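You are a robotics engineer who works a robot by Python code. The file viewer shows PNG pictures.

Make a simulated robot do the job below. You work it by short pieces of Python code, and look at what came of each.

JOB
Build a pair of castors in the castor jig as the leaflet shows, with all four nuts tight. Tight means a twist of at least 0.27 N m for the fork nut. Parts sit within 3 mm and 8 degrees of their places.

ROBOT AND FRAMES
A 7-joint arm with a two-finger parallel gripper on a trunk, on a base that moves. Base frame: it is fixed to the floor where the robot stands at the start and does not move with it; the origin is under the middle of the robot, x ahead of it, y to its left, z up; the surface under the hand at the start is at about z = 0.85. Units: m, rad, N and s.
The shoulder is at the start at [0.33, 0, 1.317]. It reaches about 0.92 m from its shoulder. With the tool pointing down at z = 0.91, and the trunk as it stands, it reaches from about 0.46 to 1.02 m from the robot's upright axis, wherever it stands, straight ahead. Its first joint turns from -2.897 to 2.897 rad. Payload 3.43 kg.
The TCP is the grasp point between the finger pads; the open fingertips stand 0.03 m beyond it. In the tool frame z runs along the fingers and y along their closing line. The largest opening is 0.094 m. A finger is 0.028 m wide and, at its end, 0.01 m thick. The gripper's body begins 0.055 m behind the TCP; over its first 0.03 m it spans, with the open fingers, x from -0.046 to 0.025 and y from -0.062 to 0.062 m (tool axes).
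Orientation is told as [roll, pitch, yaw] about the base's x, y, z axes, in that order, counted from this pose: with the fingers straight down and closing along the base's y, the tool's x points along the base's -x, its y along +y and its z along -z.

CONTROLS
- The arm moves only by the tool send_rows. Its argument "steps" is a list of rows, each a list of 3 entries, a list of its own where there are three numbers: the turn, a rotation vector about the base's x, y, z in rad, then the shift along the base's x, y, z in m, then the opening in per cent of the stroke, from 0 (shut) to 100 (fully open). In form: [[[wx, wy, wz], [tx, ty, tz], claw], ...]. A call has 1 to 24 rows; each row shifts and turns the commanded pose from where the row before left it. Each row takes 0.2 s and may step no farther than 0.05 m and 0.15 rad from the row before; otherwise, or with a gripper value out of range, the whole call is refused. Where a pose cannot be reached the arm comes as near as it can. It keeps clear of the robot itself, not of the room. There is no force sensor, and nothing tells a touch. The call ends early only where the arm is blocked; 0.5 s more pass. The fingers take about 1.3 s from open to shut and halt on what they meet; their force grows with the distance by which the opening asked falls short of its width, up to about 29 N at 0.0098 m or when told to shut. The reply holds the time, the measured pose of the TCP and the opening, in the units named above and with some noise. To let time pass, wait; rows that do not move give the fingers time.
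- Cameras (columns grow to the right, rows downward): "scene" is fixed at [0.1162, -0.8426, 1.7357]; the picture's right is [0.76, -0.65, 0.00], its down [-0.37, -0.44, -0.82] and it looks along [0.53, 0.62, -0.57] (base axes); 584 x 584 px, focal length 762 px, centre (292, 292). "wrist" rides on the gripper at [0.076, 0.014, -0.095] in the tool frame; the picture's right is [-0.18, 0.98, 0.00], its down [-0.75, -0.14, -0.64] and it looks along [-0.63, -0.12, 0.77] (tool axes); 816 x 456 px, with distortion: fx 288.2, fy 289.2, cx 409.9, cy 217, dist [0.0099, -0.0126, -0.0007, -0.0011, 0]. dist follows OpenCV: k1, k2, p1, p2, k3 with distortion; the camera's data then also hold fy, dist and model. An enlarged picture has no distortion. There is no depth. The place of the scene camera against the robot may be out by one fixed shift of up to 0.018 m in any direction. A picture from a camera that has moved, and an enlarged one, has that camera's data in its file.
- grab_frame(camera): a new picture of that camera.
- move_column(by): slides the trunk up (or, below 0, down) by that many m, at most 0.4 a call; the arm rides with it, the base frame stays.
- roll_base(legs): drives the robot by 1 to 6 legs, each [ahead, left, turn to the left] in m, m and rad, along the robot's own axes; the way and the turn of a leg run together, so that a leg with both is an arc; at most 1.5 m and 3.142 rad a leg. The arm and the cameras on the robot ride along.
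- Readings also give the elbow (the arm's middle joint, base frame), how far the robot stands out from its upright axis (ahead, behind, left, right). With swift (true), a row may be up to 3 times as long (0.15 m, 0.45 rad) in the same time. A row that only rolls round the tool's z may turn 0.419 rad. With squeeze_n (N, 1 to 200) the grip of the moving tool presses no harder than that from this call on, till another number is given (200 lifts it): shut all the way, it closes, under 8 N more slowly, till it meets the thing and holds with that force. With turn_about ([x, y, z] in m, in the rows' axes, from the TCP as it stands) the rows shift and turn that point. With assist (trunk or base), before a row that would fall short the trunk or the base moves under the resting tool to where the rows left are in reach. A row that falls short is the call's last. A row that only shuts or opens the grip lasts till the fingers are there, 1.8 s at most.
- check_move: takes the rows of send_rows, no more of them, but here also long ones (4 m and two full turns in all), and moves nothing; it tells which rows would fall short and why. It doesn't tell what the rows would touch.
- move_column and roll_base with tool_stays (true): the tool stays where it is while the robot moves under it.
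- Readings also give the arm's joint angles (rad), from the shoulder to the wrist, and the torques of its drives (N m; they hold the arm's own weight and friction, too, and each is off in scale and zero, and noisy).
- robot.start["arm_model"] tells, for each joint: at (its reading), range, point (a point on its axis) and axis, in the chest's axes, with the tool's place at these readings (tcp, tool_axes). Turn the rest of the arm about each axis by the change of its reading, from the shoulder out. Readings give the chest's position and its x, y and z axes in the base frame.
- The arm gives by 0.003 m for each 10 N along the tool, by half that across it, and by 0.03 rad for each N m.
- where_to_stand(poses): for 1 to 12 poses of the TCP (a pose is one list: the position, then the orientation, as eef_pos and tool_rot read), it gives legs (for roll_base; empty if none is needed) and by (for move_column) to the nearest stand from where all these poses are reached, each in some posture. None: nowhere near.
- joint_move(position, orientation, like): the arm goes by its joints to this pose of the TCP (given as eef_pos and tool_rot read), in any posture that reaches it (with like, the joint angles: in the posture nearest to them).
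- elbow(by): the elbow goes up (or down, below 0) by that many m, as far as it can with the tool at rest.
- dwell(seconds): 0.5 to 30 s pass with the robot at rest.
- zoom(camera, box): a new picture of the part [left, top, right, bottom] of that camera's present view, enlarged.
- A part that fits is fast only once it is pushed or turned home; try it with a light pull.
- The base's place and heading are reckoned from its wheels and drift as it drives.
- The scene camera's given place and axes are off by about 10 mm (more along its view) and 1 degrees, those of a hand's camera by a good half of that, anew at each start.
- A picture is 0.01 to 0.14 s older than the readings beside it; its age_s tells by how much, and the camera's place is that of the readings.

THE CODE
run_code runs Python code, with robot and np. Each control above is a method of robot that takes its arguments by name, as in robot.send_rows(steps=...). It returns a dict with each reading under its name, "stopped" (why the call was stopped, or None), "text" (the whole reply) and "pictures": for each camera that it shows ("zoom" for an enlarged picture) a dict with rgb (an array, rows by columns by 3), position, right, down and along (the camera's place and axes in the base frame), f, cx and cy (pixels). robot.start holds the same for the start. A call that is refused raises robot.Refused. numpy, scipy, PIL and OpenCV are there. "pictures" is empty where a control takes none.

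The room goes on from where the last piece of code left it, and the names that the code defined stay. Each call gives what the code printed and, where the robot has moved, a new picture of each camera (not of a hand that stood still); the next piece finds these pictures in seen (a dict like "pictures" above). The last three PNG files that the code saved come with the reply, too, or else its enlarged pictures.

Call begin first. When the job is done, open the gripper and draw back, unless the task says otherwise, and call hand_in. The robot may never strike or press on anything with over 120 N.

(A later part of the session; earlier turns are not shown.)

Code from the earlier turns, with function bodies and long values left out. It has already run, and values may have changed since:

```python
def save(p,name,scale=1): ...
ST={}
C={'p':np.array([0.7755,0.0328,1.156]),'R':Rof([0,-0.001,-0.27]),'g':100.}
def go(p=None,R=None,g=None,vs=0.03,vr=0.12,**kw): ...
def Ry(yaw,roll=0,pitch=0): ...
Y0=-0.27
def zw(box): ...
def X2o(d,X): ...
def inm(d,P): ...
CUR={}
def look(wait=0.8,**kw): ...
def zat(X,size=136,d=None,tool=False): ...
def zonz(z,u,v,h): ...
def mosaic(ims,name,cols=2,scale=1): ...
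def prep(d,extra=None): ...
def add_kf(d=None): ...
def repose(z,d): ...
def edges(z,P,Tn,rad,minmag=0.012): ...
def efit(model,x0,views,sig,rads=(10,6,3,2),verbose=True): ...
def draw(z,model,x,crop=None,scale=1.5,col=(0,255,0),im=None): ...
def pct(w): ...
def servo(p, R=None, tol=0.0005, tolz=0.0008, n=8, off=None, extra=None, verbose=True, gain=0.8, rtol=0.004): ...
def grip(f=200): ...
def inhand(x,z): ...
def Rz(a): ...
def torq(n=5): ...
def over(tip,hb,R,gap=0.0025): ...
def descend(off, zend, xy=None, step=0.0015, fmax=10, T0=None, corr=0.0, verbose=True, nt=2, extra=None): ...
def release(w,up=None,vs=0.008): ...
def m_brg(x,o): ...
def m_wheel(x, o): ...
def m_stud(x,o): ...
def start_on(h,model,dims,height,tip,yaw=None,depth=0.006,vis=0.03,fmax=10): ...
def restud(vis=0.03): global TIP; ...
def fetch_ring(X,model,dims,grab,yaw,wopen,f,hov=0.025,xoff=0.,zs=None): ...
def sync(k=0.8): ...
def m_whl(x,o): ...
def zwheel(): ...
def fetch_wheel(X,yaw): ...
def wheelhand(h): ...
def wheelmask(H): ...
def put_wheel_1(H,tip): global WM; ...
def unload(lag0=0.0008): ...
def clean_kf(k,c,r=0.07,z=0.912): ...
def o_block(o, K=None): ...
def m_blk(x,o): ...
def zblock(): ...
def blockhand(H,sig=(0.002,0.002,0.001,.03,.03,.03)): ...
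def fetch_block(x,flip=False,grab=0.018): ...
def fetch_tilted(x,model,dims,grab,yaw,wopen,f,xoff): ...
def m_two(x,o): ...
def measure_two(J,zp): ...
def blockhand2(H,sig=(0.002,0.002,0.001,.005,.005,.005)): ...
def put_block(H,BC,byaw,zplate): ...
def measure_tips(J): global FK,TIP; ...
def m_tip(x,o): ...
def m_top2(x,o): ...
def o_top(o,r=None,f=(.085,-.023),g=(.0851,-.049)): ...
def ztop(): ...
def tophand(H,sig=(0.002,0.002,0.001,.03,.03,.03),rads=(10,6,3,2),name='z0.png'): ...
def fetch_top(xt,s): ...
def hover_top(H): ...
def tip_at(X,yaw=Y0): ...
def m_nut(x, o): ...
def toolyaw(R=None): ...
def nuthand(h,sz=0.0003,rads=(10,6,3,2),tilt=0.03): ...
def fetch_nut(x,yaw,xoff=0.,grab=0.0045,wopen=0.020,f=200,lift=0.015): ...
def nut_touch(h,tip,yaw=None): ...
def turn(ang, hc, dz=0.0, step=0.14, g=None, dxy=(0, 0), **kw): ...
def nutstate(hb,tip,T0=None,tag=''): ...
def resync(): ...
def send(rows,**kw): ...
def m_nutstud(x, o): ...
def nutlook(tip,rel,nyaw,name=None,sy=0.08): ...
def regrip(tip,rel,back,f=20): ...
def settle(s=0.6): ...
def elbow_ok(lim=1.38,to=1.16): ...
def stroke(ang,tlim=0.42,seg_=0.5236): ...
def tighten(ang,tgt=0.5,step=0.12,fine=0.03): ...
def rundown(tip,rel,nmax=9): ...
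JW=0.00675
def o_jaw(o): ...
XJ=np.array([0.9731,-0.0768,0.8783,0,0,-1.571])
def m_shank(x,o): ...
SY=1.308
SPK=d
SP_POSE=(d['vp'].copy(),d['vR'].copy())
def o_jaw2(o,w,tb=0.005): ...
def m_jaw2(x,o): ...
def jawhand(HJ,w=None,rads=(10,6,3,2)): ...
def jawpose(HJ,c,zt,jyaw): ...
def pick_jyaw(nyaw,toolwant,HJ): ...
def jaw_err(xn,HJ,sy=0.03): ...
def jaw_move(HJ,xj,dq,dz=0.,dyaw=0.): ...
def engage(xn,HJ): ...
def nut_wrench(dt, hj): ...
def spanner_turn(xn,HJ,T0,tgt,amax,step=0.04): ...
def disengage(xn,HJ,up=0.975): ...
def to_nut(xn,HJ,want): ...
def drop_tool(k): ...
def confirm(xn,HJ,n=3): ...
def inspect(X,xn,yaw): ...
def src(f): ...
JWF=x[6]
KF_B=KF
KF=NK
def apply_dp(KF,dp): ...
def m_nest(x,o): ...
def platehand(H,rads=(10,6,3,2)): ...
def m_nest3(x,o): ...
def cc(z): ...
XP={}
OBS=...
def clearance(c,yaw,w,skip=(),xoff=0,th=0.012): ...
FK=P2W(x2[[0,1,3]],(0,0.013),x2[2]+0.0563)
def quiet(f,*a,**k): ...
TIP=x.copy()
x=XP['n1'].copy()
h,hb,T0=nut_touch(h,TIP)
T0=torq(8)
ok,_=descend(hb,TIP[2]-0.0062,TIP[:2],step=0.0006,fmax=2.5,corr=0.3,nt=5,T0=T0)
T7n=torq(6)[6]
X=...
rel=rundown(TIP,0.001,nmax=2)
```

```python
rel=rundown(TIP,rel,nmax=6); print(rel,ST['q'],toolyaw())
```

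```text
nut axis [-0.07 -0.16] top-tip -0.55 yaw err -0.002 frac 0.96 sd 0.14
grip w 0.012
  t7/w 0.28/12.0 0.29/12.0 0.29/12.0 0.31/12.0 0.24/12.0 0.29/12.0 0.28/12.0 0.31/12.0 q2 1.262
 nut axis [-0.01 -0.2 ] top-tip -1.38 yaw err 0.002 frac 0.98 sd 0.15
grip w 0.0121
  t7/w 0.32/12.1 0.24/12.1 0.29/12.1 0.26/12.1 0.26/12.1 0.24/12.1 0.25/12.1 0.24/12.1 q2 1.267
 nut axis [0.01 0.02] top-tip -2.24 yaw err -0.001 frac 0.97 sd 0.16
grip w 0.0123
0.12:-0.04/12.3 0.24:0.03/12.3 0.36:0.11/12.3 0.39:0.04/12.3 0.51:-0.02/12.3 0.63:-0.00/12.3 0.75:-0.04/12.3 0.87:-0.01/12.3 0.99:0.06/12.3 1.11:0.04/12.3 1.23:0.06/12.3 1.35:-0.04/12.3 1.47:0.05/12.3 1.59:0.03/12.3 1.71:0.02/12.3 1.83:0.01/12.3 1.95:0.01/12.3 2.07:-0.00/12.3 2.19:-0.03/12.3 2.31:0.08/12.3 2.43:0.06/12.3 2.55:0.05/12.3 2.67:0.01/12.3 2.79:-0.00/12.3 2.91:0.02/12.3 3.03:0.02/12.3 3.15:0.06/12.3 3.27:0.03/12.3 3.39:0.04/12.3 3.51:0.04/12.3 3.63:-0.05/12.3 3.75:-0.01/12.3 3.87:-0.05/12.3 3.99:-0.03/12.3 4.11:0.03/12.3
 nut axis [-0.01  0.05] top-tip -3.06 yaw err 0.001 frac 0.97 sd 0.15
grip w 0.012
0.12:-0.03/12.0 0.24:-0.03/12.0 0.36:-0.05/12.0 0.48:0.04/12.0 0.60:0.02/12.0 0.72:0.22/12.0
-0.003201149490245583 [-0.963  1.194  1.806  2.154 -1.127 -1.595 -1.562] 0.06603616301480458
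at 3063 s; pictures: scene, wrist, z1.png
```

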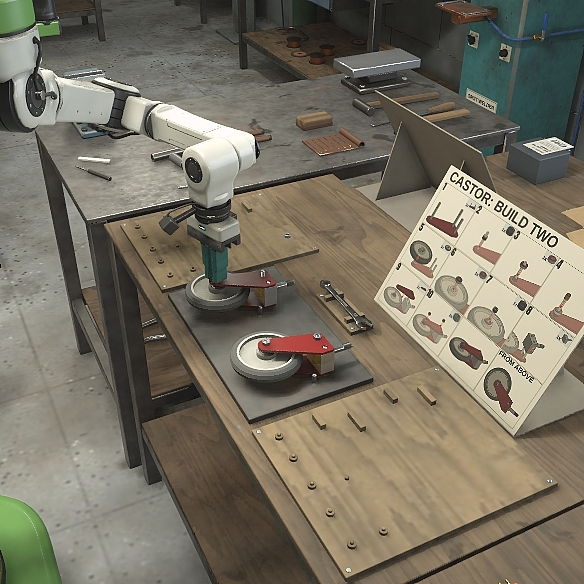

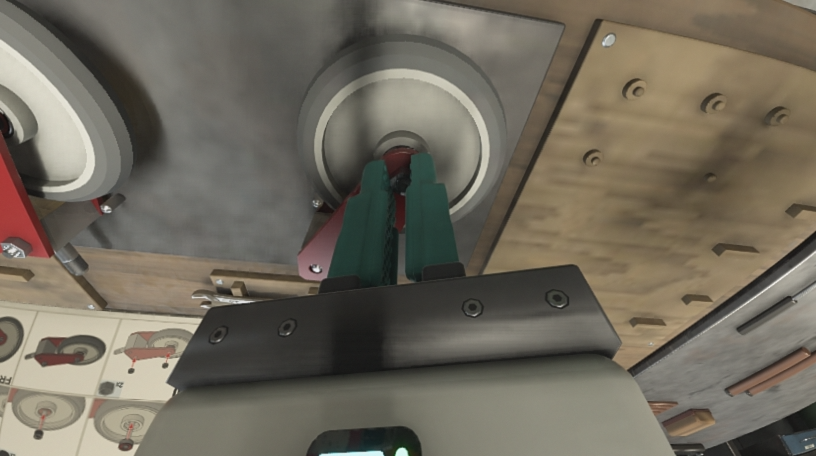

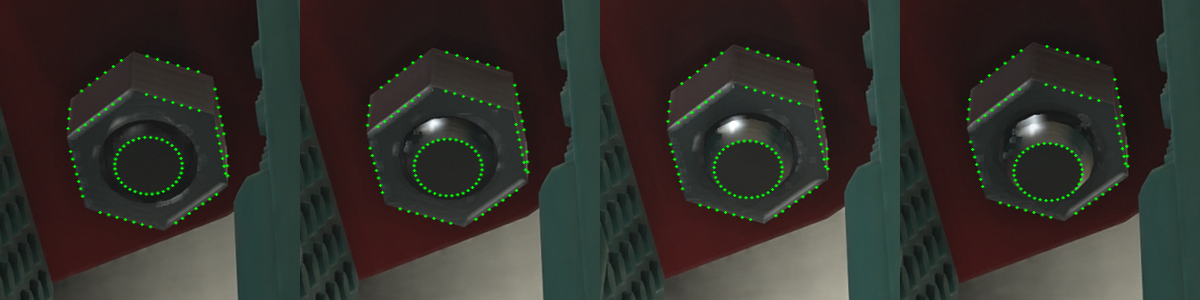

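```python
yw=toolyaw()
release(0.024); xa,im=nutlook(TIP,rel,yw+0.05,sy=0.15); NUTA_A=xa.copy(); print(xa)
go([C['p'][0],C['p'][1],0.975],vs=0.008)
ims=[im]
for yw in (0.78,-1.3,Y0):
    elbow_ok(); x,im=quiet(tip_at,FK,yw); ims.append(im); print(yw,((x-FK)*1e3).round(2),ST['q'])
FK=x.copy()
mosaic(ims,'z1.png',4)
x=XP['n2'].copy(); x[2]=0.8690
h=fetch_nut(x,Y0,xoff=0.,f=20)
```

```text
nut axis [0.04 0.24] top-tip -3.16 yaw err -0.031 frac 0.91 sd 0.13
[ 0.809   0.159   0.9375 -0.0032  0.085 ]
loc n 155 med 0.71 v-cmd [ 0.1  -0.53  0.94] [-5.4 -2.7 -0.5] sd [0.23 0.24 0.16]
fit [884.83 112.97 937.48] [(46, 46, 0.31)]
0.78 [ 0.6  -0.78  0.  ] [-0.82   1.121  1.593  1.901 -1.134 -1.686 -2.1  ]
loc n 109 med 0.74 v-cmd [-1.99 -0.45  0.95] [-0.7  5.9 -0.7] sd [0.38 0.29 0.29]
fit [885.55 113.9  937.48] [(44, 46, 0.2)]
-1.3 [1.32 0.15 0.  ] [-0.77   1.358  1.775  1.887 -1.307 -1.449 -0.117]
loc n 265 med 0.55 v-cmd [-0.34  0.19 -0.88] [-4.   2.8 -1.6] sd [0.11 0.12 0.06]
fit [884.91 113.48 937.48] [(45, 46, 0.19)]
-0.27 [ 0.67 -0.27  0.  ] [-0.798  1.262  1.702  1.888 -1.239 -1.546 -1.107]
loc n 196 med 0.65 v-cmd [-1.73 -1.22 -0.15] [-5.2 -2.4 -3.7] sd [0.09 0.1  0.06]
fit [1087.63  274.02  869.22    6.45    4.35    6.5     0.      0.    -91.18] [(94, 96, 0.28)]
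 servo 0 [ 0.56 -0.79 -0.79] [-5.7 -1.9 -4.1] n 351 sd 0.05
 servo 1 [0.33 0.84 0.16] [-0.2  3.8  4.8] n 348 sd 0.05
 servo 2 [-0.08  0.13  0.77] [-0.   4.   4.8] n 353 sd 0.05
 servo 0 [-0.23 -0.59  0.76] [-0.2  4.6  4.6] n 329 sd 0.05
 servo 1 [0.62 0.25 0.4 ] [ 6.3 -1.3 -4.2] n 334 sd 0.06
fit [1087.49  274.11  869.35    6.45    4.35    6.5     0.      0.    -88.23] [(93, 96, 0.35)]
before grip [ 0.74  0.39 22.28]
grip w 0.0124
fit [1087.97  274.55  884.66    6.45    4.35    6.5    -1.54   -4.85  -89.09] [(63, 96, 0.19)]
  in hand [-0.27  0.71 22.33] tilt [-0.002 -0.005] yaw 0.005
at 3093 s; pictures: scene, wrist, z1.png, z0.png
```

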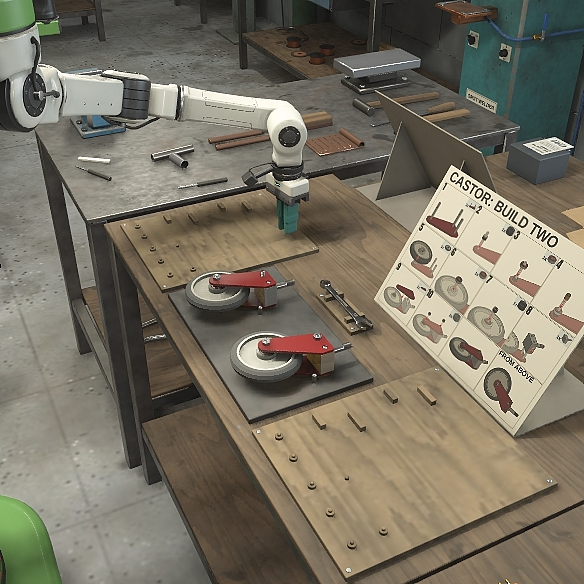

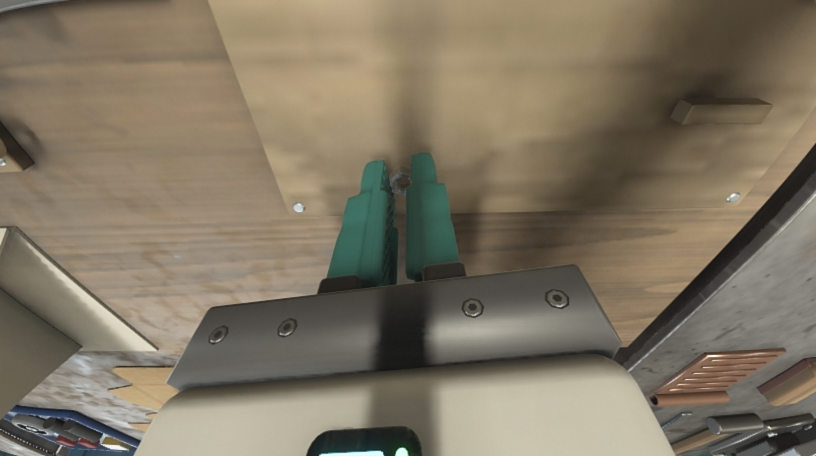

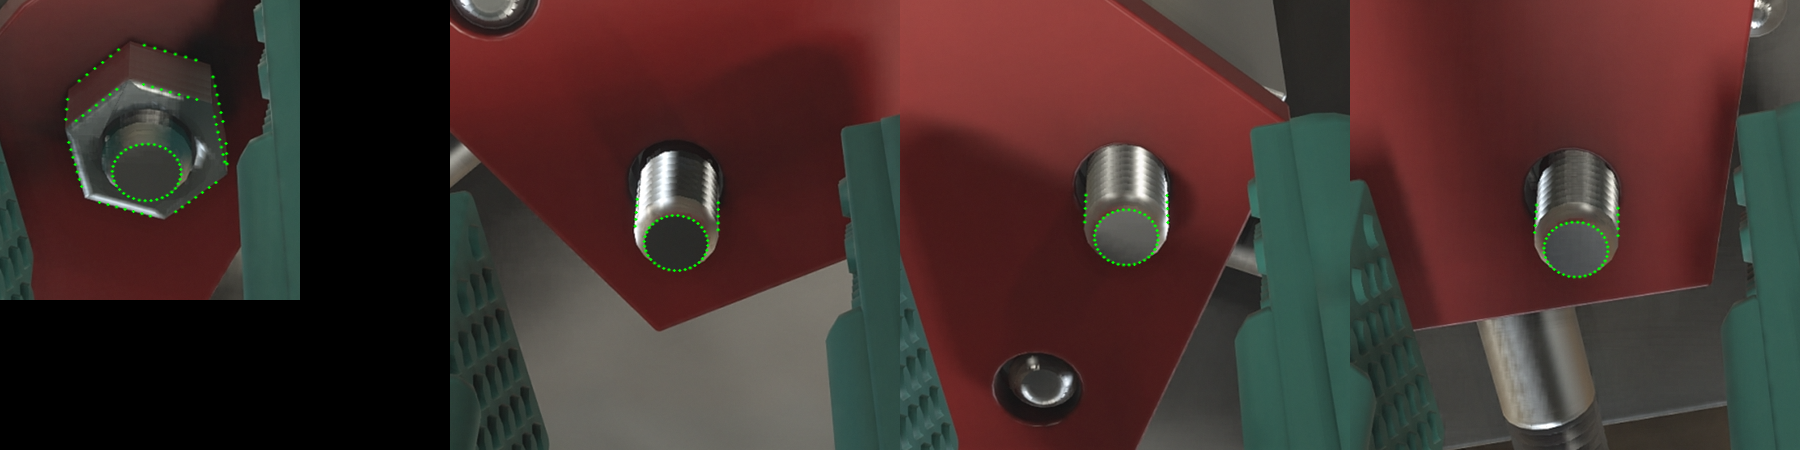

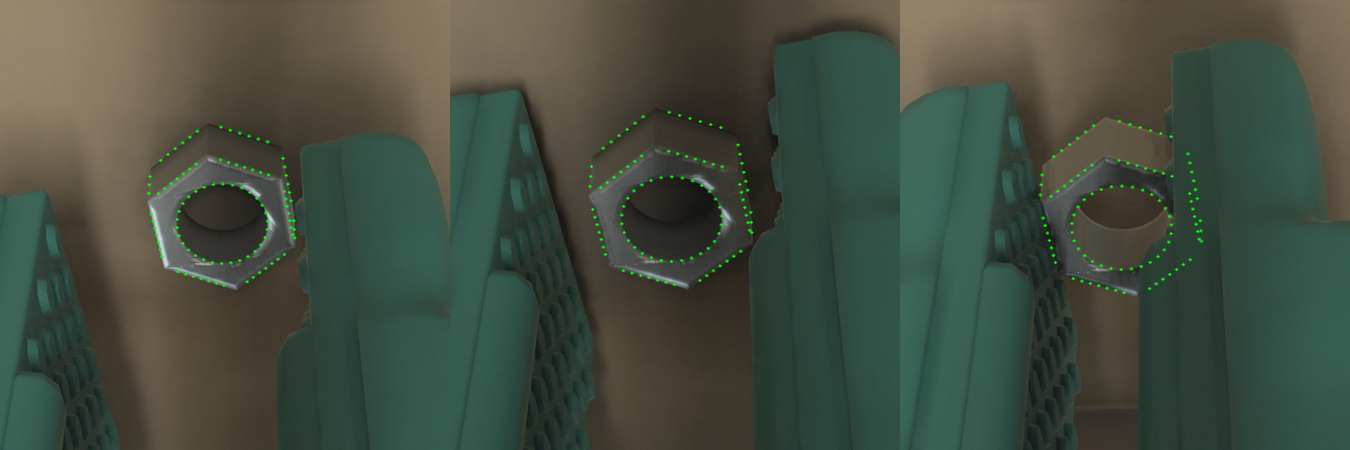

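```python
OBS.pop('n2')
FK=np.array([0.88542,0.11333,0.9367])
h,hb,T0=nut_touch(h,FK)
print(ST['q'])
```

```text
fit [ 886.15  113.06  945.67    6.45    4.35    6.5    -0.09    4.31 -267.89] [(60, 96, 0.25)]
  in hand [-0.27  0.7  22.33] tilt [-0.     0.004] yaw 0.007
aligned [-0.22 -0.03  1.29]
  at [  0.15  -0.06 936.75] lag -0.25 F [-1.   1.4 -0.1] w 0.0124
  at [  0.59  -0.02 936.08] lag 0.08 F [ 0.3  0.1 -0.5] w 0.0124
  at [  0.12  -0.7  934.7 ] lag -0.30 F [ 0.4 -0.  -0.6] w 0.0124
  at [ -0.12   0.11 933.99] lag -0.01 F [0.2 0.1 0.4] w 0.0124
  at [  0.04   0.07 933.62] lag 0.61 F [-0.3  0.4 -0.2] w 0.0124
  at [  0.18   0.05 932.24] lag 0.23 F [-0.6  0.8 -1.1] w 0.0124
  at [ -0.12   0.62 931.37] lag -0.03 F [ 1.4  0.3 -1.3] w 0.0124
free True
fit [ 885.31  113.93  937.75    6.45    4.35    6.5     1.43   -2.25 -262.21] [(58, 96, 0.21)]
  in hand [-0.31  0.7  22.46] tilt [ 0.001 -0.002] yaw 0.004
[-0.792  1.25   1.721  1.876 -1.215 -1.532 -1.112]
at 3122 s; pictures: scene, wrist, z1.png
```

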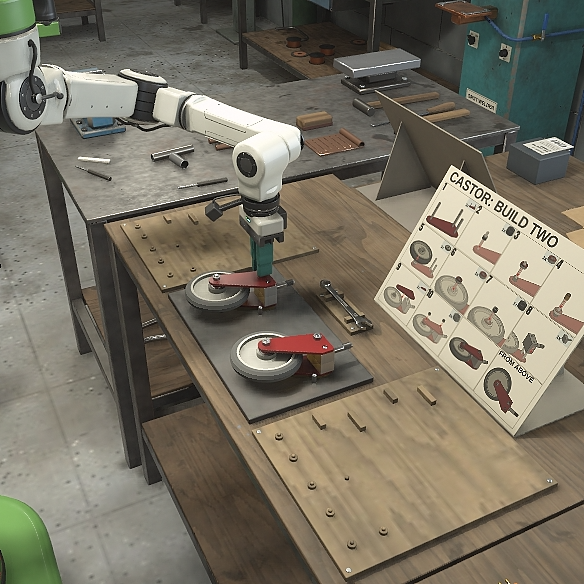

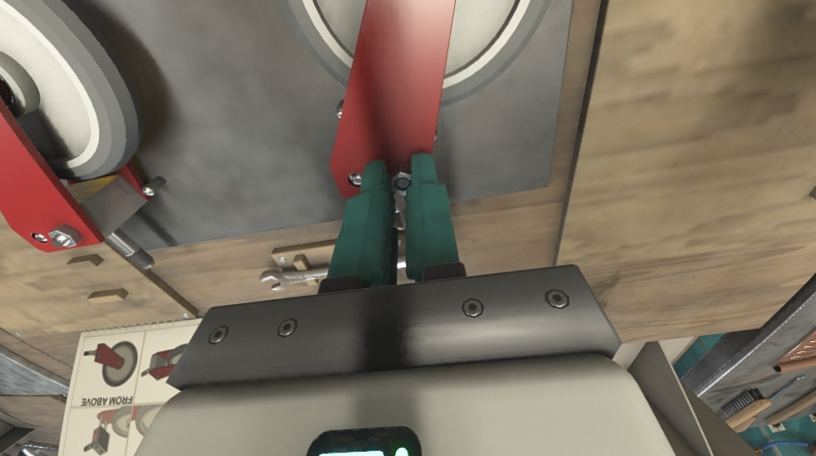

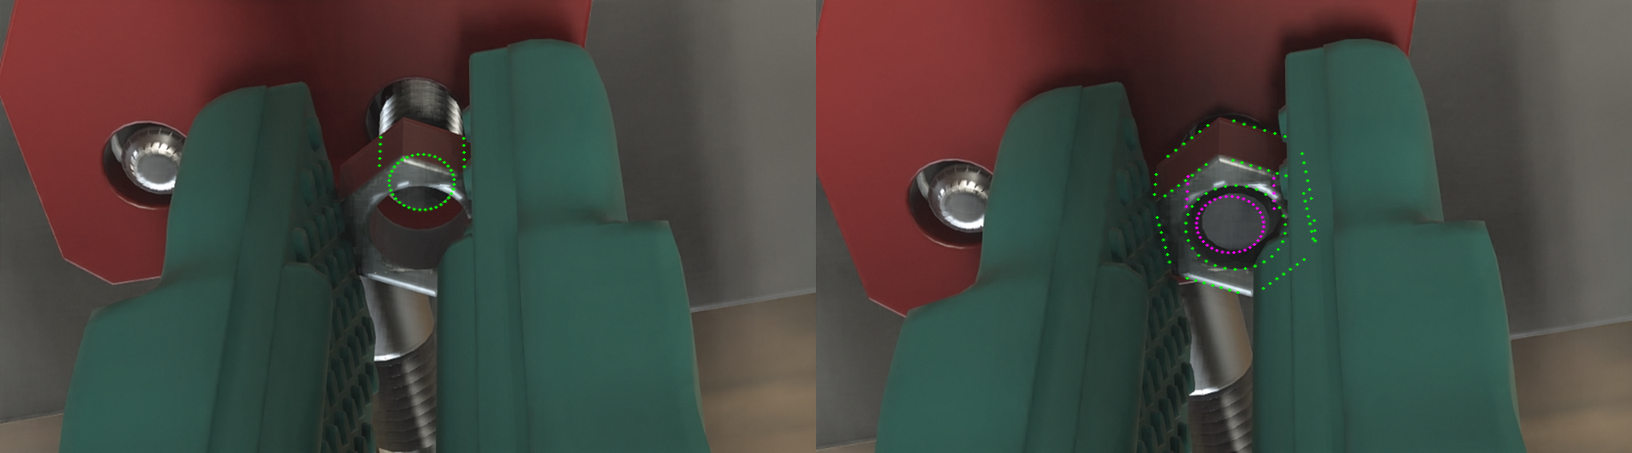

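```python
T0=torq(8)
ok,_=descend(hb,FK[2]-0.0065,FK[:2],step=0.0006,fmax=2.0,corr=0.3,nt=5,T0=T0); print(ok)
for i in range(6):
    elbow_ok(); turn(-0.5236,hb,-0.0001); X,t=nutstate(hb,FK,None,str(i))
ZPL=0.9265
rel=rundown(FK,0.0006,nmax=2); print(rel,ST['q'])
```

```text
at [ -0.12   0.61 931.3 ] lag 0.50 F [-1.5  0.1  1.8] w 0.0124
  at [ -0.21   0.33 931.3 ] lag 1.10 F [-0.4  1.8  5.1] w 0.0124
False
0 yaw -0.79 nut [ -0.37  -0.13 931.12] v-cmd [-0.5  0.5  1. ] sd 0.20 q7 -0.611 t7 0.29 F  w 0.0124
1 yaw -1.31 nut [ -0.19  -0.04 930.78] v-cmd [-0.3  0.7  0.8] sd 0.13 q7 -0.103 t7 0.22 F  w 0.0124
2 yaw -1.84 nut [ -0.43   0.16 930.51] v-cmd [-0.3  0.8  0.6] sd 0.34 q7 0.408 t7 0.23 F  w 0.0124
3 yaw -2.36 nut [ -0.25   0.02 930.66] v-cmd [-0.3  0.7  0.9] sd 0.58 q7 0.995 t7 0.26 F  w 0.0124
4 yaw -2.88 nut [ -0.53   0.43 930.8 ] v-cmd [-0.6  1.   1.1] sd 0.46 q7 1.497 t7 0.28 F  w 0.0124
5 yaw 2.88 nut [ -0.49   0.08 930.99] v-cmd [-0.5  0.6  1.4] sd 0.46 q7 2.004 t7 0.21 F  w 0.0124
 nut axis [-0.41 -0.  ] top-tip 0.44 yaw err 0.004 frac 0.92 sd 0.10
grip w 0.0119
  t7/w 0.16/11.9 0.26/11.9 0.30/11.9 0.25/11.9 0.28/11.9 0.23/11.9 0.22/11.9 0.22/11.9 q2 1.293
 nut axis [-0.23  0.31] top-tip -0.40 yaw err 0.006 frac 0.98 sd 0.10
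grip w 0.0124
  t7/w 0.35/12.4 0.27/12.4 0.28/12.4 0.22/12.4 0.29/12.4 0.32/12.4 0.22/12.4 0.26/12.4 q2 1.292
-0.0012352745031528173 [-0.787  1.292  1.765  1.869 -1.244 -1.471  2.016]
at 3210 s; pictures: scene, wrist, z1.png
```

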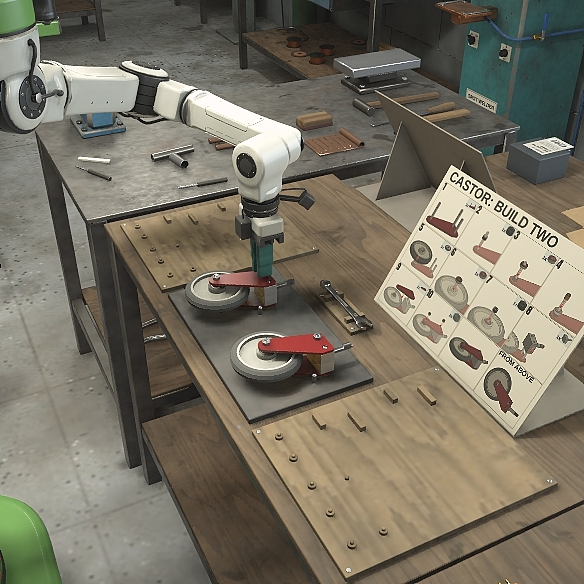

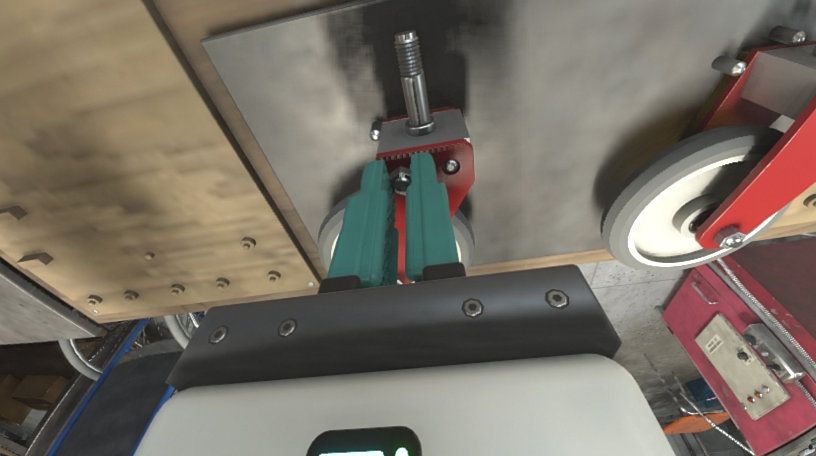

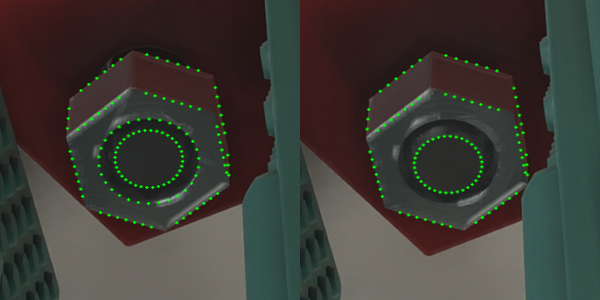

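```python
z=zw([350,80,510,170]); save(z['rgb'],'z0.png')
```

```text
at 3210 s; pictures: z0.png
```

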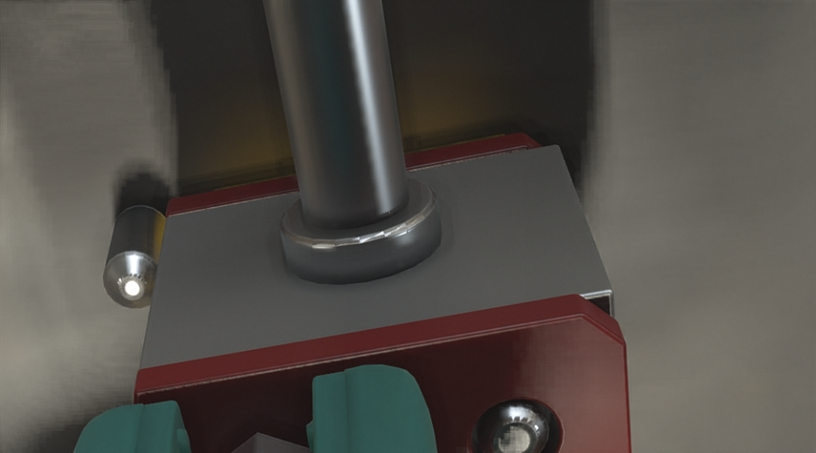

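```python
rel=rundown(FK,rel,nmax=6); print(rel,ST['q'],toolyaw())
```

```text
nut axis [0.08 0.77] top-tip -1.23 yaw err 0.003 frac 0.97 sd 0.10
grip w 0.012
  t7/w 0.22/12.0 0.33/12.0 0.28/12.0 0.33/12.0 0.24/12.0 0.27/12.0 0.30/12.0 0.27/12.0 q2 1.292
 nut axis [0.1  0.78] top-tip -2.04 yaw err 0.002 frac 1.00 sd 0.11
grip w 0.0119
0.12:0.02/11.9 0.24:0.07/11.9 0.36:-0.00/11.9 0.48:-0.03/11.9 0.60:0.12/11.9 0.63:-0.02/11.9 0.75:0.03/11.9 0.87:0.05/11.9 0.99:0.02/11.9 1.11:0.02/11.9 1.23:0.06/11.9 1.35:0.08/11.9 1.47:0.08/11.9 1.59:0.05/11.9 1.71:0.03/11.9 1.83:0.06/11.9 1.95:-0.03/11.9 2.07:0.05/11.9 2.19:0.02/11.9 2.31:0.01/11.9 2.43:0.02/11.9 2.55:0.03/11.9 2.67:0.05/11.9 2.79:-0.05/11.9 2.91:0.04/11.9 3.03:-0.03/11.9 3.15:0.02/11.9 3.27:0.03/11.9 3.39:0.07/11.9 3.51:0.01/11.9 3.63:0.03/11.9 3.75:0.01/11.9 3.87:-0.02/11.9 3.99:-0.04/11.9 4.11:0.08/11.9
 nut axis [0.03 0.85] top-tip -2.87 yaw err 0.002 frac 0.91 sd 0.11
grip w 0.0125
0.12:0.02/12.5 0.24:0.01/12.5 0.36:0.02/12.5 0.48:-0.06/12.5 0.60:0.01/12.5 0.72:0.05/12.5 0.84:0.00/12.5 0.96:0.03/12.5 1.08:0.03/12.5 1.20:0.02/12.5 1.32:0.01/12.5 1.44:0.03/12.5 1.56:-0.00/12.5 1.68:-0.01/12.5 1.80:-0.03/12.5 1.92:0.01/12.5 2.04:-0.03/12.5 2.16:0.04/12.5 2.28:-0.04/12.5 2.40:0.03/12.5 2.52:0.04/12.5 2.64:0.03/12.5 2.76:0.04/12.5 2.88:-0.01/12.5 3.00:0.07/12.5 3.12:0.02/12.5 3.24:0.04/12.5 3.36:0.04/12.5 3.48:0.03/12.5 3.60:-0.02/12.5 3.72:-0.01/12.5 3.84:0.05/12.5 3.96:-0.01/12.5 4.08:0.04/12.5 4.20:-0.04/12.5
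 nut axis [0.13 0.73] top-tip -3.70 yaw err 0.003 frac 0.91 sd 0.11
grip w 0.0123
0.12:-0.01/12.3 0.24:-0.02/12.3 0.36:-0.00/12.3 0.48:0.04/12.3 0.60:0.09/12.3 0.63:0.04/12.3 0.75:0.11/12.3 0.78:0.05/12.3 0.90:0.07/12.3 1.02:0.09/12.3 1.05:0.09/12.3 1.08:0.07/12.3 1.20:0.04/12.4 1.32:0.09/12.4 1.35:0.12/12.4 1.38:0.07/12.4 1.50:0.13/12.4 1.53:0.06/12.4 1.65:0.05/12.4 1.77:0.13/12.3 1.80:0.11/12.3 1.83:0.11/12.3 1.86:0.09/12.3 1.89:0.13/12.3 1.92:0.10/12.3 1.95:0.09/12.3 1.98:0.09/12.3 2.01:0.06/12.3 2.13:0.13/12.4 2.16:0.12/12.4 2.19:0.12/12.4 2.22:0.10/12.4 2.25:0.13/12.4 2.28:0.14/12.5 2.31:0.10/12.5 2.34:0.12/12.5 2.37:0.05/12.4 2.49:0.11/13.0 2.52:0.06/13.1 2.64:0.08/13.5 2.76:0.11/13.8
0.12:0.10/13.6 0.15:0.06/13.6 0.27:0.07/13.5 0.39:-0.03/12.7 0.51:-0.10/12.4
-0.004246489982439533 [-0.805  1.197  1.693  1.873 -1.173 -1.571  1.122] -2.469476501312873
at 3563 s; pictures: scene, wrist, z1.png
```

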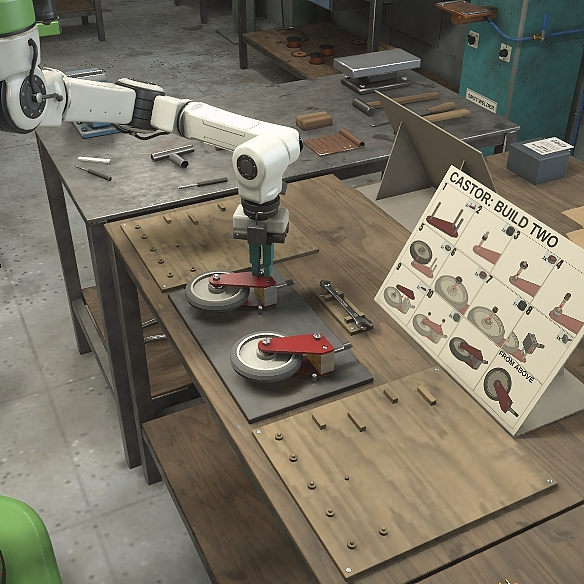

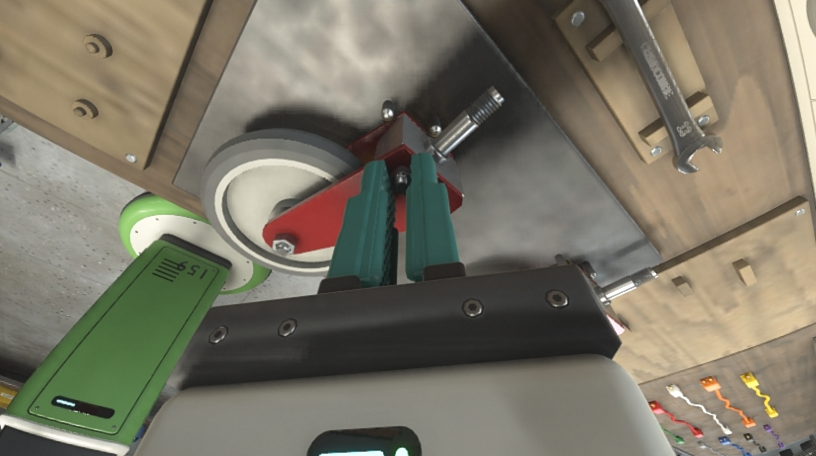

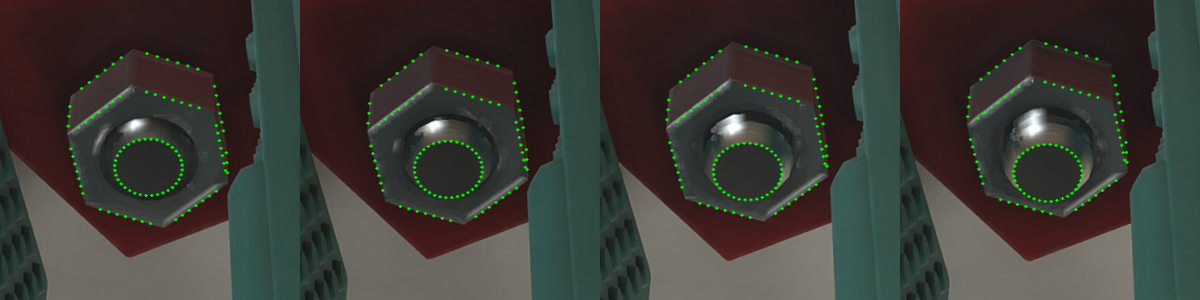

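```python
release(0.024,0.972)
elbow_ok(); go([FK[0],FK[1],0.972],Ry(0.3)); d=look(); z=zat(FK)
best=None
for y0 in np.arange(0,1.05,0.13):
    x=efit(m_nutstud,[*FK,-0.0042,y0],[z],[.0015,.0015,0,.0005,.15],rads=(12,8,5,3,2),verbose=False)
    P,Tn,w=m_nutstud(x,z['o']); E,n,ww=edges(z,P,Tn,2); sc=(ww*w).sum()
    if best is None or sc>best[0]: best=(sc,x)
NUTF_A=best[1]; print(NUTF_A); save(draw(z,m_nutstud,NUTF_A,scale=1),'z0.png')
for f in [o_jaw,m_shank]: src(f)
print(JW if 'JW' in globals() else None)
elbow_ok(); go([0.90,0.08,0.985],Ry(1.308),pct(0.06))
go([0.965,-0.035,0.985]); go([0.965,-0.035,0.945],vs=0.01); d=look(); add_kf(); print(ST['q'])
zs=[zat(XJ[:3],136),zat([0.988,-0.0156,0.877],300)]
mosaic([draw(z,m_jaw2,[*XJ,JWF],scale=1) for z in zs],'z1.png')
```

```text
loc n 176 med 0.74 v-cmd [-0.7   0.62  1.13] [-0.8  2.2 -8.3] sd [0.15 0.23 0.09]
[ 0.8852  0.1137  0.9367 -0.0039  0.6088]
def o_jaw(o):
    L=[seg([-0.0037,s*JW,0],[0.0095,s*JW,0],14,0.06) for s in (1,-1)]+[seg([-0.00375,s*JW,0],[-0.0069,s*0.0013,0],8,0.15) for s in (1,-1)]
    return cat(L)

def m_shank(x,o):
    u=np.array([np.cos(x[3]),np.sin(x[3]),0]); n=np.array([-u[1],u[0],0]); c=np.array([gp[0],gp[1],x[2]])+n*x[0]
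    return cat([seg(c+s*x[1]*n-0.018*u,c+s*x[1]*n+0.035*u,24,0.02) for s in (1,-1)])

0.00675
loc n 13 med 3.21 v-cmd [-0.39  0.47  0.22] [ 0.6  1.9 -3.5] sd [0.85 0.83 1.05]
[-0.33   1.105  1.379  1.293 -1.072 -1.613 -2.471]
at 3576 s; pictures: scene, wrist, z0.png, z1.png
```

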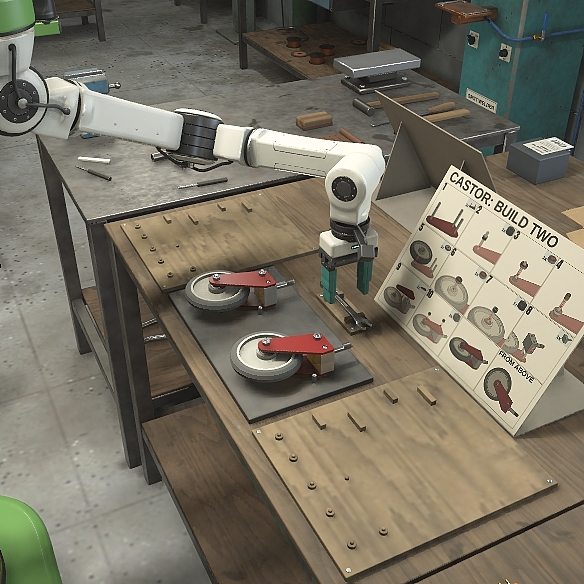

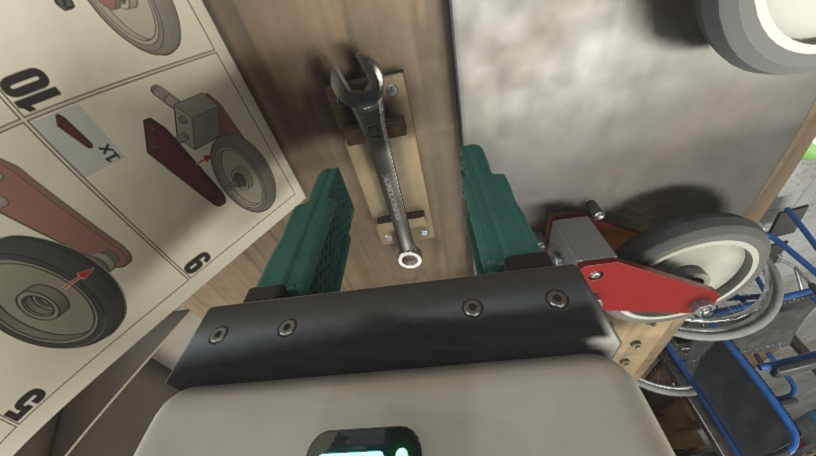

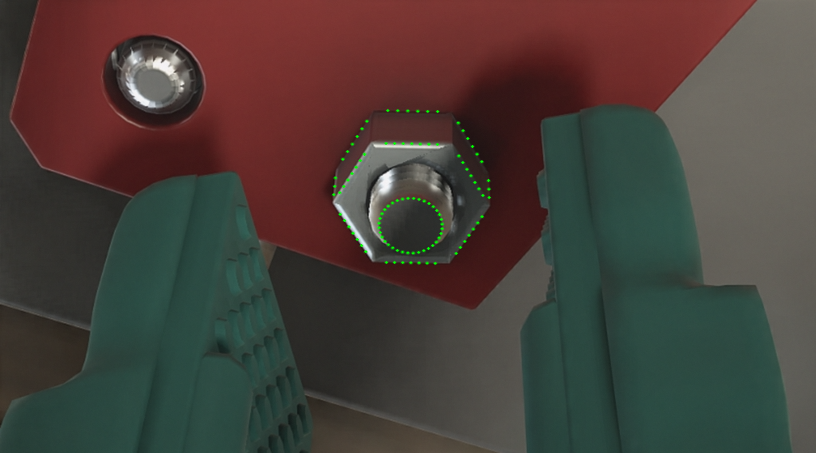

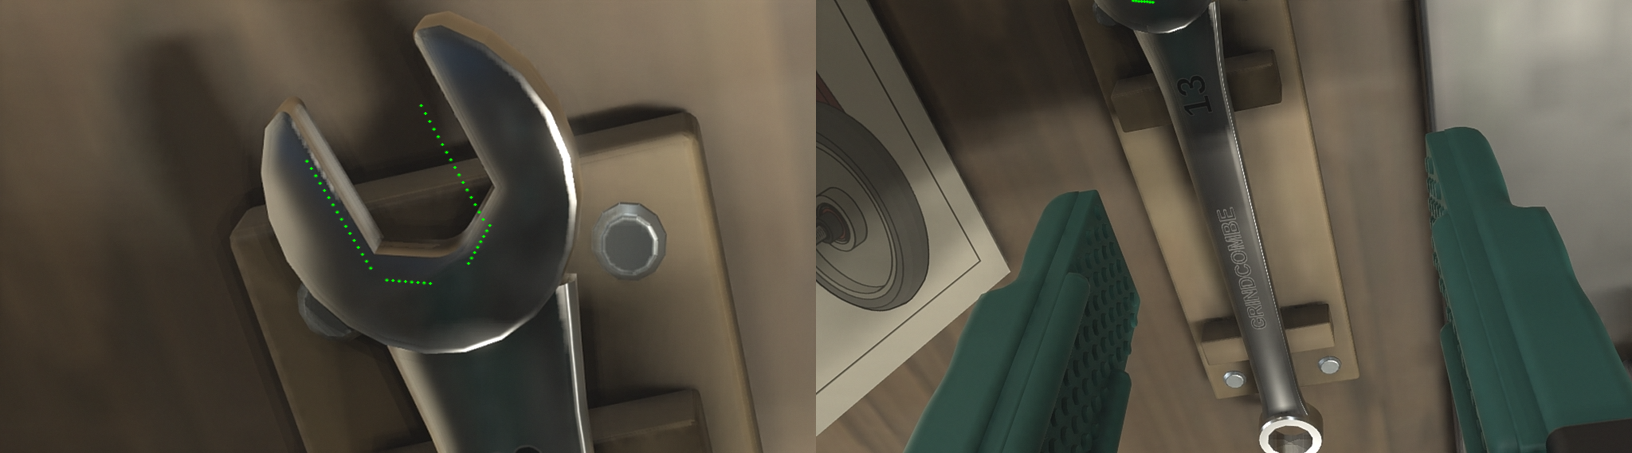

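```python
KF.pop()
d=CUR['d']; d['vp']=0.5*(d['cp']+d['rp']); d['vR']=d['rR']; 
for z in zs: repose(z,d)
a=zonz(zs[0],420,200,0.8783); print(a)
xj=efit(m_jaw2,[a[0],a[1],0.8783,0,0,-1.568,JWF],[zs[0]],[.002,.002,0,0,0,.03,0],rads=(20,14,10,6,3,2))
th=0.003; Rt_=Rz(th); t_=xj[:3]-Rt_@XJ[:3]; print(xj[:3]-XJ[:3])
def conv(k):
    n=dict(k); n['vp']=Rt_@k['vp']+t_; n['vR']=Rt_@k['vR']; n['cp']=n['vp'].copy(); n['cR']=n['vR'].copy(); n['X']=k['X']@Rt_.T+t_
    prep(n); n['P']=X2o(n,n['X']); keep=inm(n,n['P'])
    for q in ('X','P','sz'): n[q]=n[q][keep]
    return n
OLD=[conv(k) for k in KF_B[63:69]]; print([len(k['X']) for k in OLD])
d=look(pool=OLD)
z=zat(xj[:3],136); xj2=efit(m_jaw2,xj,[z],[.002,.002,0,0,0,.03,0],rads=(10,6,3,2))
save(draw(z,m_jaw2,xj2,scale=1),'z0.png')
print(Rt_@XJ[:3]+t_, Rt_@SP_POSE[0]+t_)
```

```text
[ 0.9704 -0.0784  0.8783]
fit [  970.32   -79.81   878.3      0.       0.   -1564.68     6.66] [(44, 48, 0.24)]
[-0.0028 -0.003   0.    ]
[180, 108, 158, 259, 242, 179]
loc n 145 med 1.33 v-cmd [-0.48  0.15  0.94] [-0.3  1.1 -5.8] sd [0.19 0.19 0.21]
fit [  970.74   -79.93   878.3      0.       0.   -1562.16     6.66] [(42, 48, 0.22)]
[ 0.9703 -0.0798  0.8783] [ 0.9859 -0.0182  0.8946]
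at 3577 s; pictures: scene, wrist, z0.png
```

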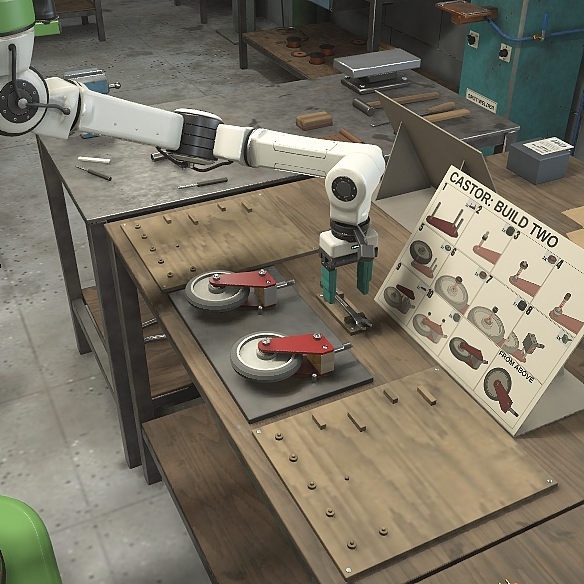

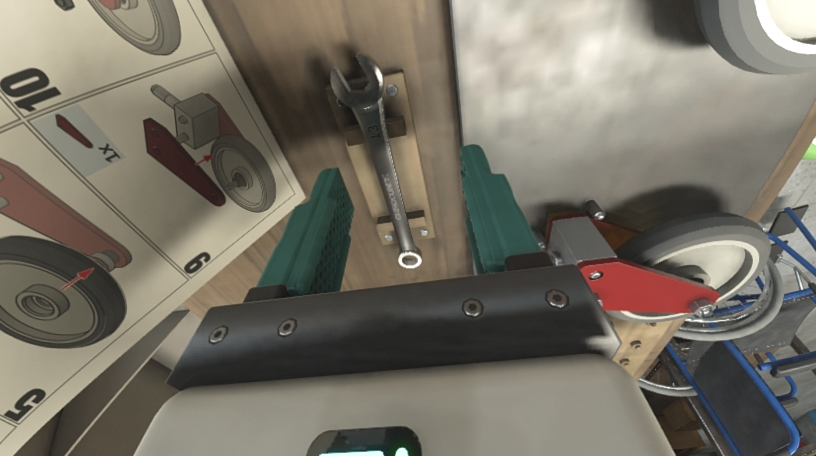

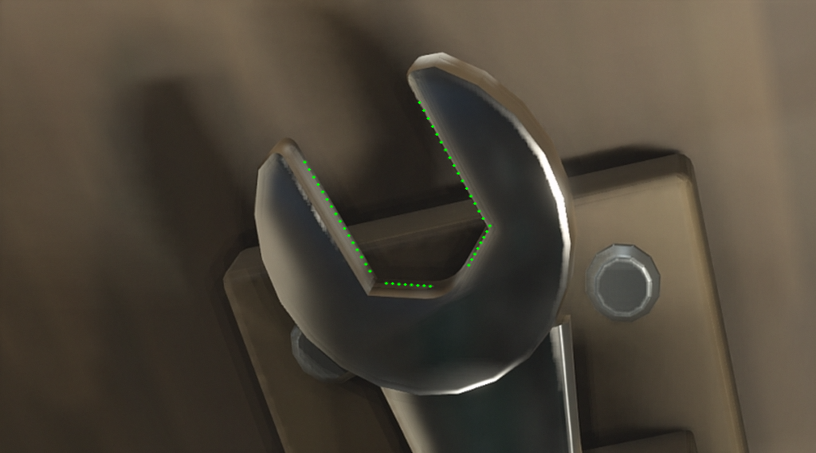

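```python
KF+=OLD; add_kf()
SYA=SY+th
SPA=Rt_@SP_POSE[0]+t_+[0.0003,0,0]
go([SPA[0],SPA[1],0.945],Ry(SYA),pct(0.03),vs=0.01); go([SPA[0],SPA[1],0.915],vs=0.008); d=look(); sync(0.6); add_kf()
go(SPA+[0,0,0.002],vs=0.005)
e=servo(SPA-[0,0,0.0003],Ry(SYA),tol=0.0006,tolz=0.0006,n=6)
d=CUR['d']; add_kf(); SPKA=d
z=zat(xj2[:3],160); xj3=efit(m_jaw2,xj2,[z],[.002,.002,0,0,0,.03,0],rads=(10,6,3,2)); HJ=inhand(xj3,z); print(HJ[0]*1e3,(xj3[5]-toolyaw(z['tR']))%(2*np.pi)-np.pi)
save(np.vstack([SPK['pic']['rgb'][:300],d['pic']['rgb'][:300]]),'z1.png'); save(draw(z,m_jaw2,xj3,scale=1),'z0.png')
```

```text
loc n 255 med 0.76 v-cmd [-0.17  1.54  0.59] [-0.   2.2 -6.9] sd [0.07 0.07 0.07]
 servo 0 [-0.89 -0.16  1.37] [-0.3 -0.4 -6.2] n 237 sd 0.05
 servo 1 [-0.47 -0.2   0.5 ] [-0.2  0.3 -6.1] n 232 sd 0.05
 servo 2 [-0.36 -0.24  0.07] [-0.5 -0.3  1.9] n 236 sd 0.04
fit [  970.86   -80.13   878.3      0.       0.   -1556.31     6.66] [(45, 48, 0.55)]
[63.4965 -1.2881 16.0633] 0.27239231559592714
at 3584 s; pictures: scene, wrist, z1.png, z0.png
```

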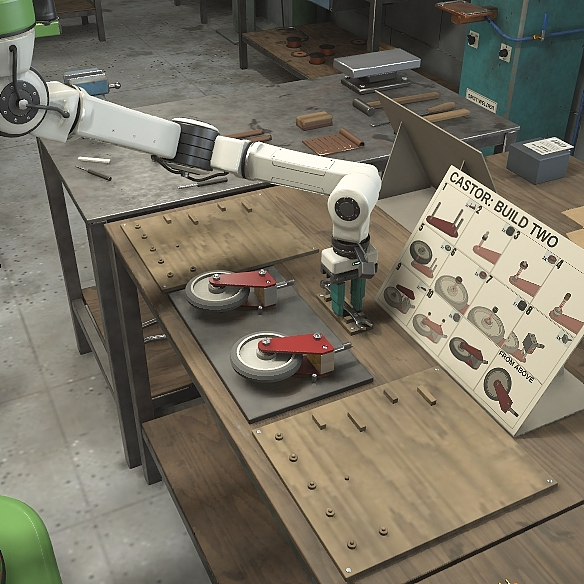

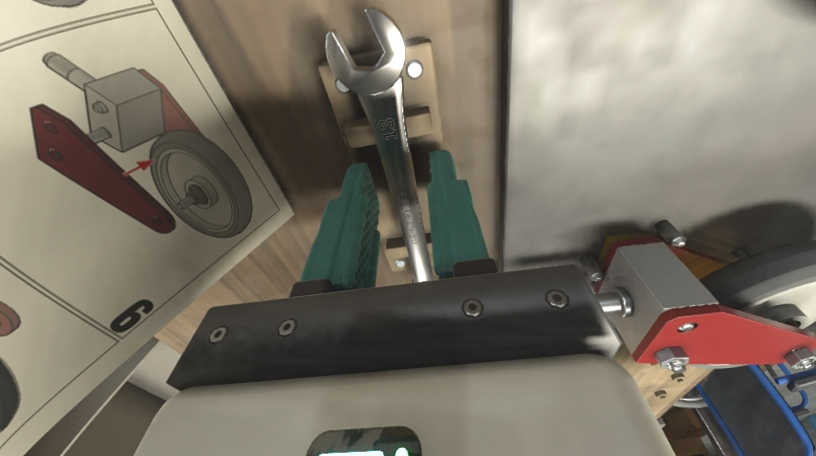

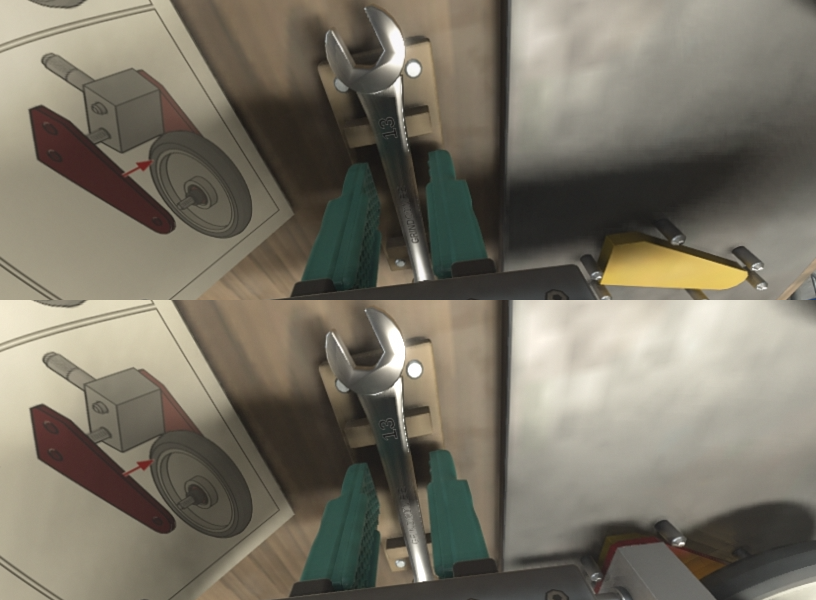

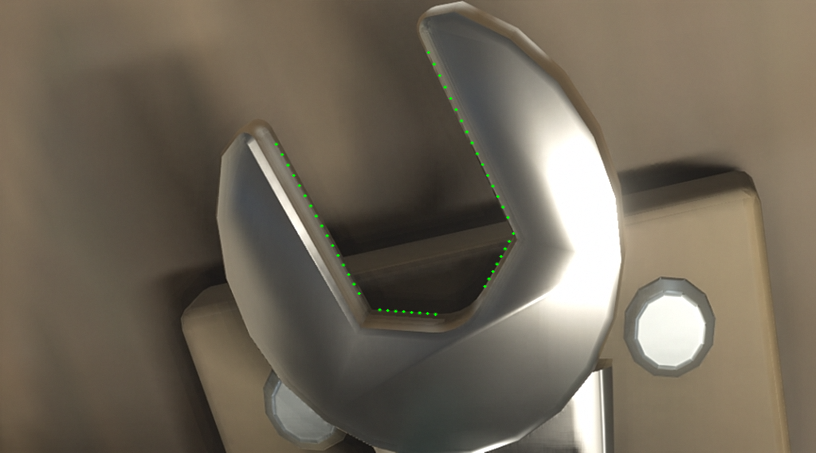

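```python
SPA_POSE=(d['vp'].copy(),d['vR'].copy())
grip(200); d=look(); HJ,x,z=jawhand(HJ,JWF)
go(C['p']+[0,0,0.015],vs=0.003); d=look(); HJ,x,z=jawhand(HJ,JWF); save(draw(z,m_jaw2,x,scale=1),'z1.png')
go([C['p'][0],C['p'][1],0.99],vs=0.01)
xn,HJ=quiet(to_nut,NUTF_A,HJ,1.3); print(ST['q'])
```

```text
grip w 0.0132
loc n 315 med 0.48 v-cmd [-1.24 -0.57 -1.21] [-1.2  0.4 -6.9] sd [0.02 0.01 0.02]
fit [  971.24   -80.12   877.87    -1.08     0.08 -1551.49     6.66] [(48, 48, 0.39)]
 jaw in hand [63.39 -1.46 16.06] dir 0.277
loc n 272 med 0.74 v-cmd [-0.57 -0.06 -0.94] [-0.7  2.2 -7.1] sd [0.06 0.04 0.05]
fit [  971.91   -79.5    893.14    -2.12     1.86 -1562.55     6.66] [(29, 48, 0.28)]
 jaw in hand [63.28 -1.47 16.06] dir 0.267
tool [0.8949 0.1802 0.9622] 1.3894718352797117
loc n 70 med 2.16 v-cmd [-0.14 -0.41  1.46] [ 0.6  1.7 -7.4] sd [0.36 0.39 0.38]
fit [  884.18   117.28   947.64    -0.77     1.85 -1459.21     6.66] [(40, 48, 0.43)]
 jaw in hand [63.41 -1.4  16.06] dir 0.3
fit [885.69 113.08 936.7   -3.94 589.17] [(71, 96, 0.71)]
[-1.03   1.035  1.578  1.944 -1.065 -1.754 -2.513]
at 3596 s; pictures: scene, wrist, z1.png, z0.png
```

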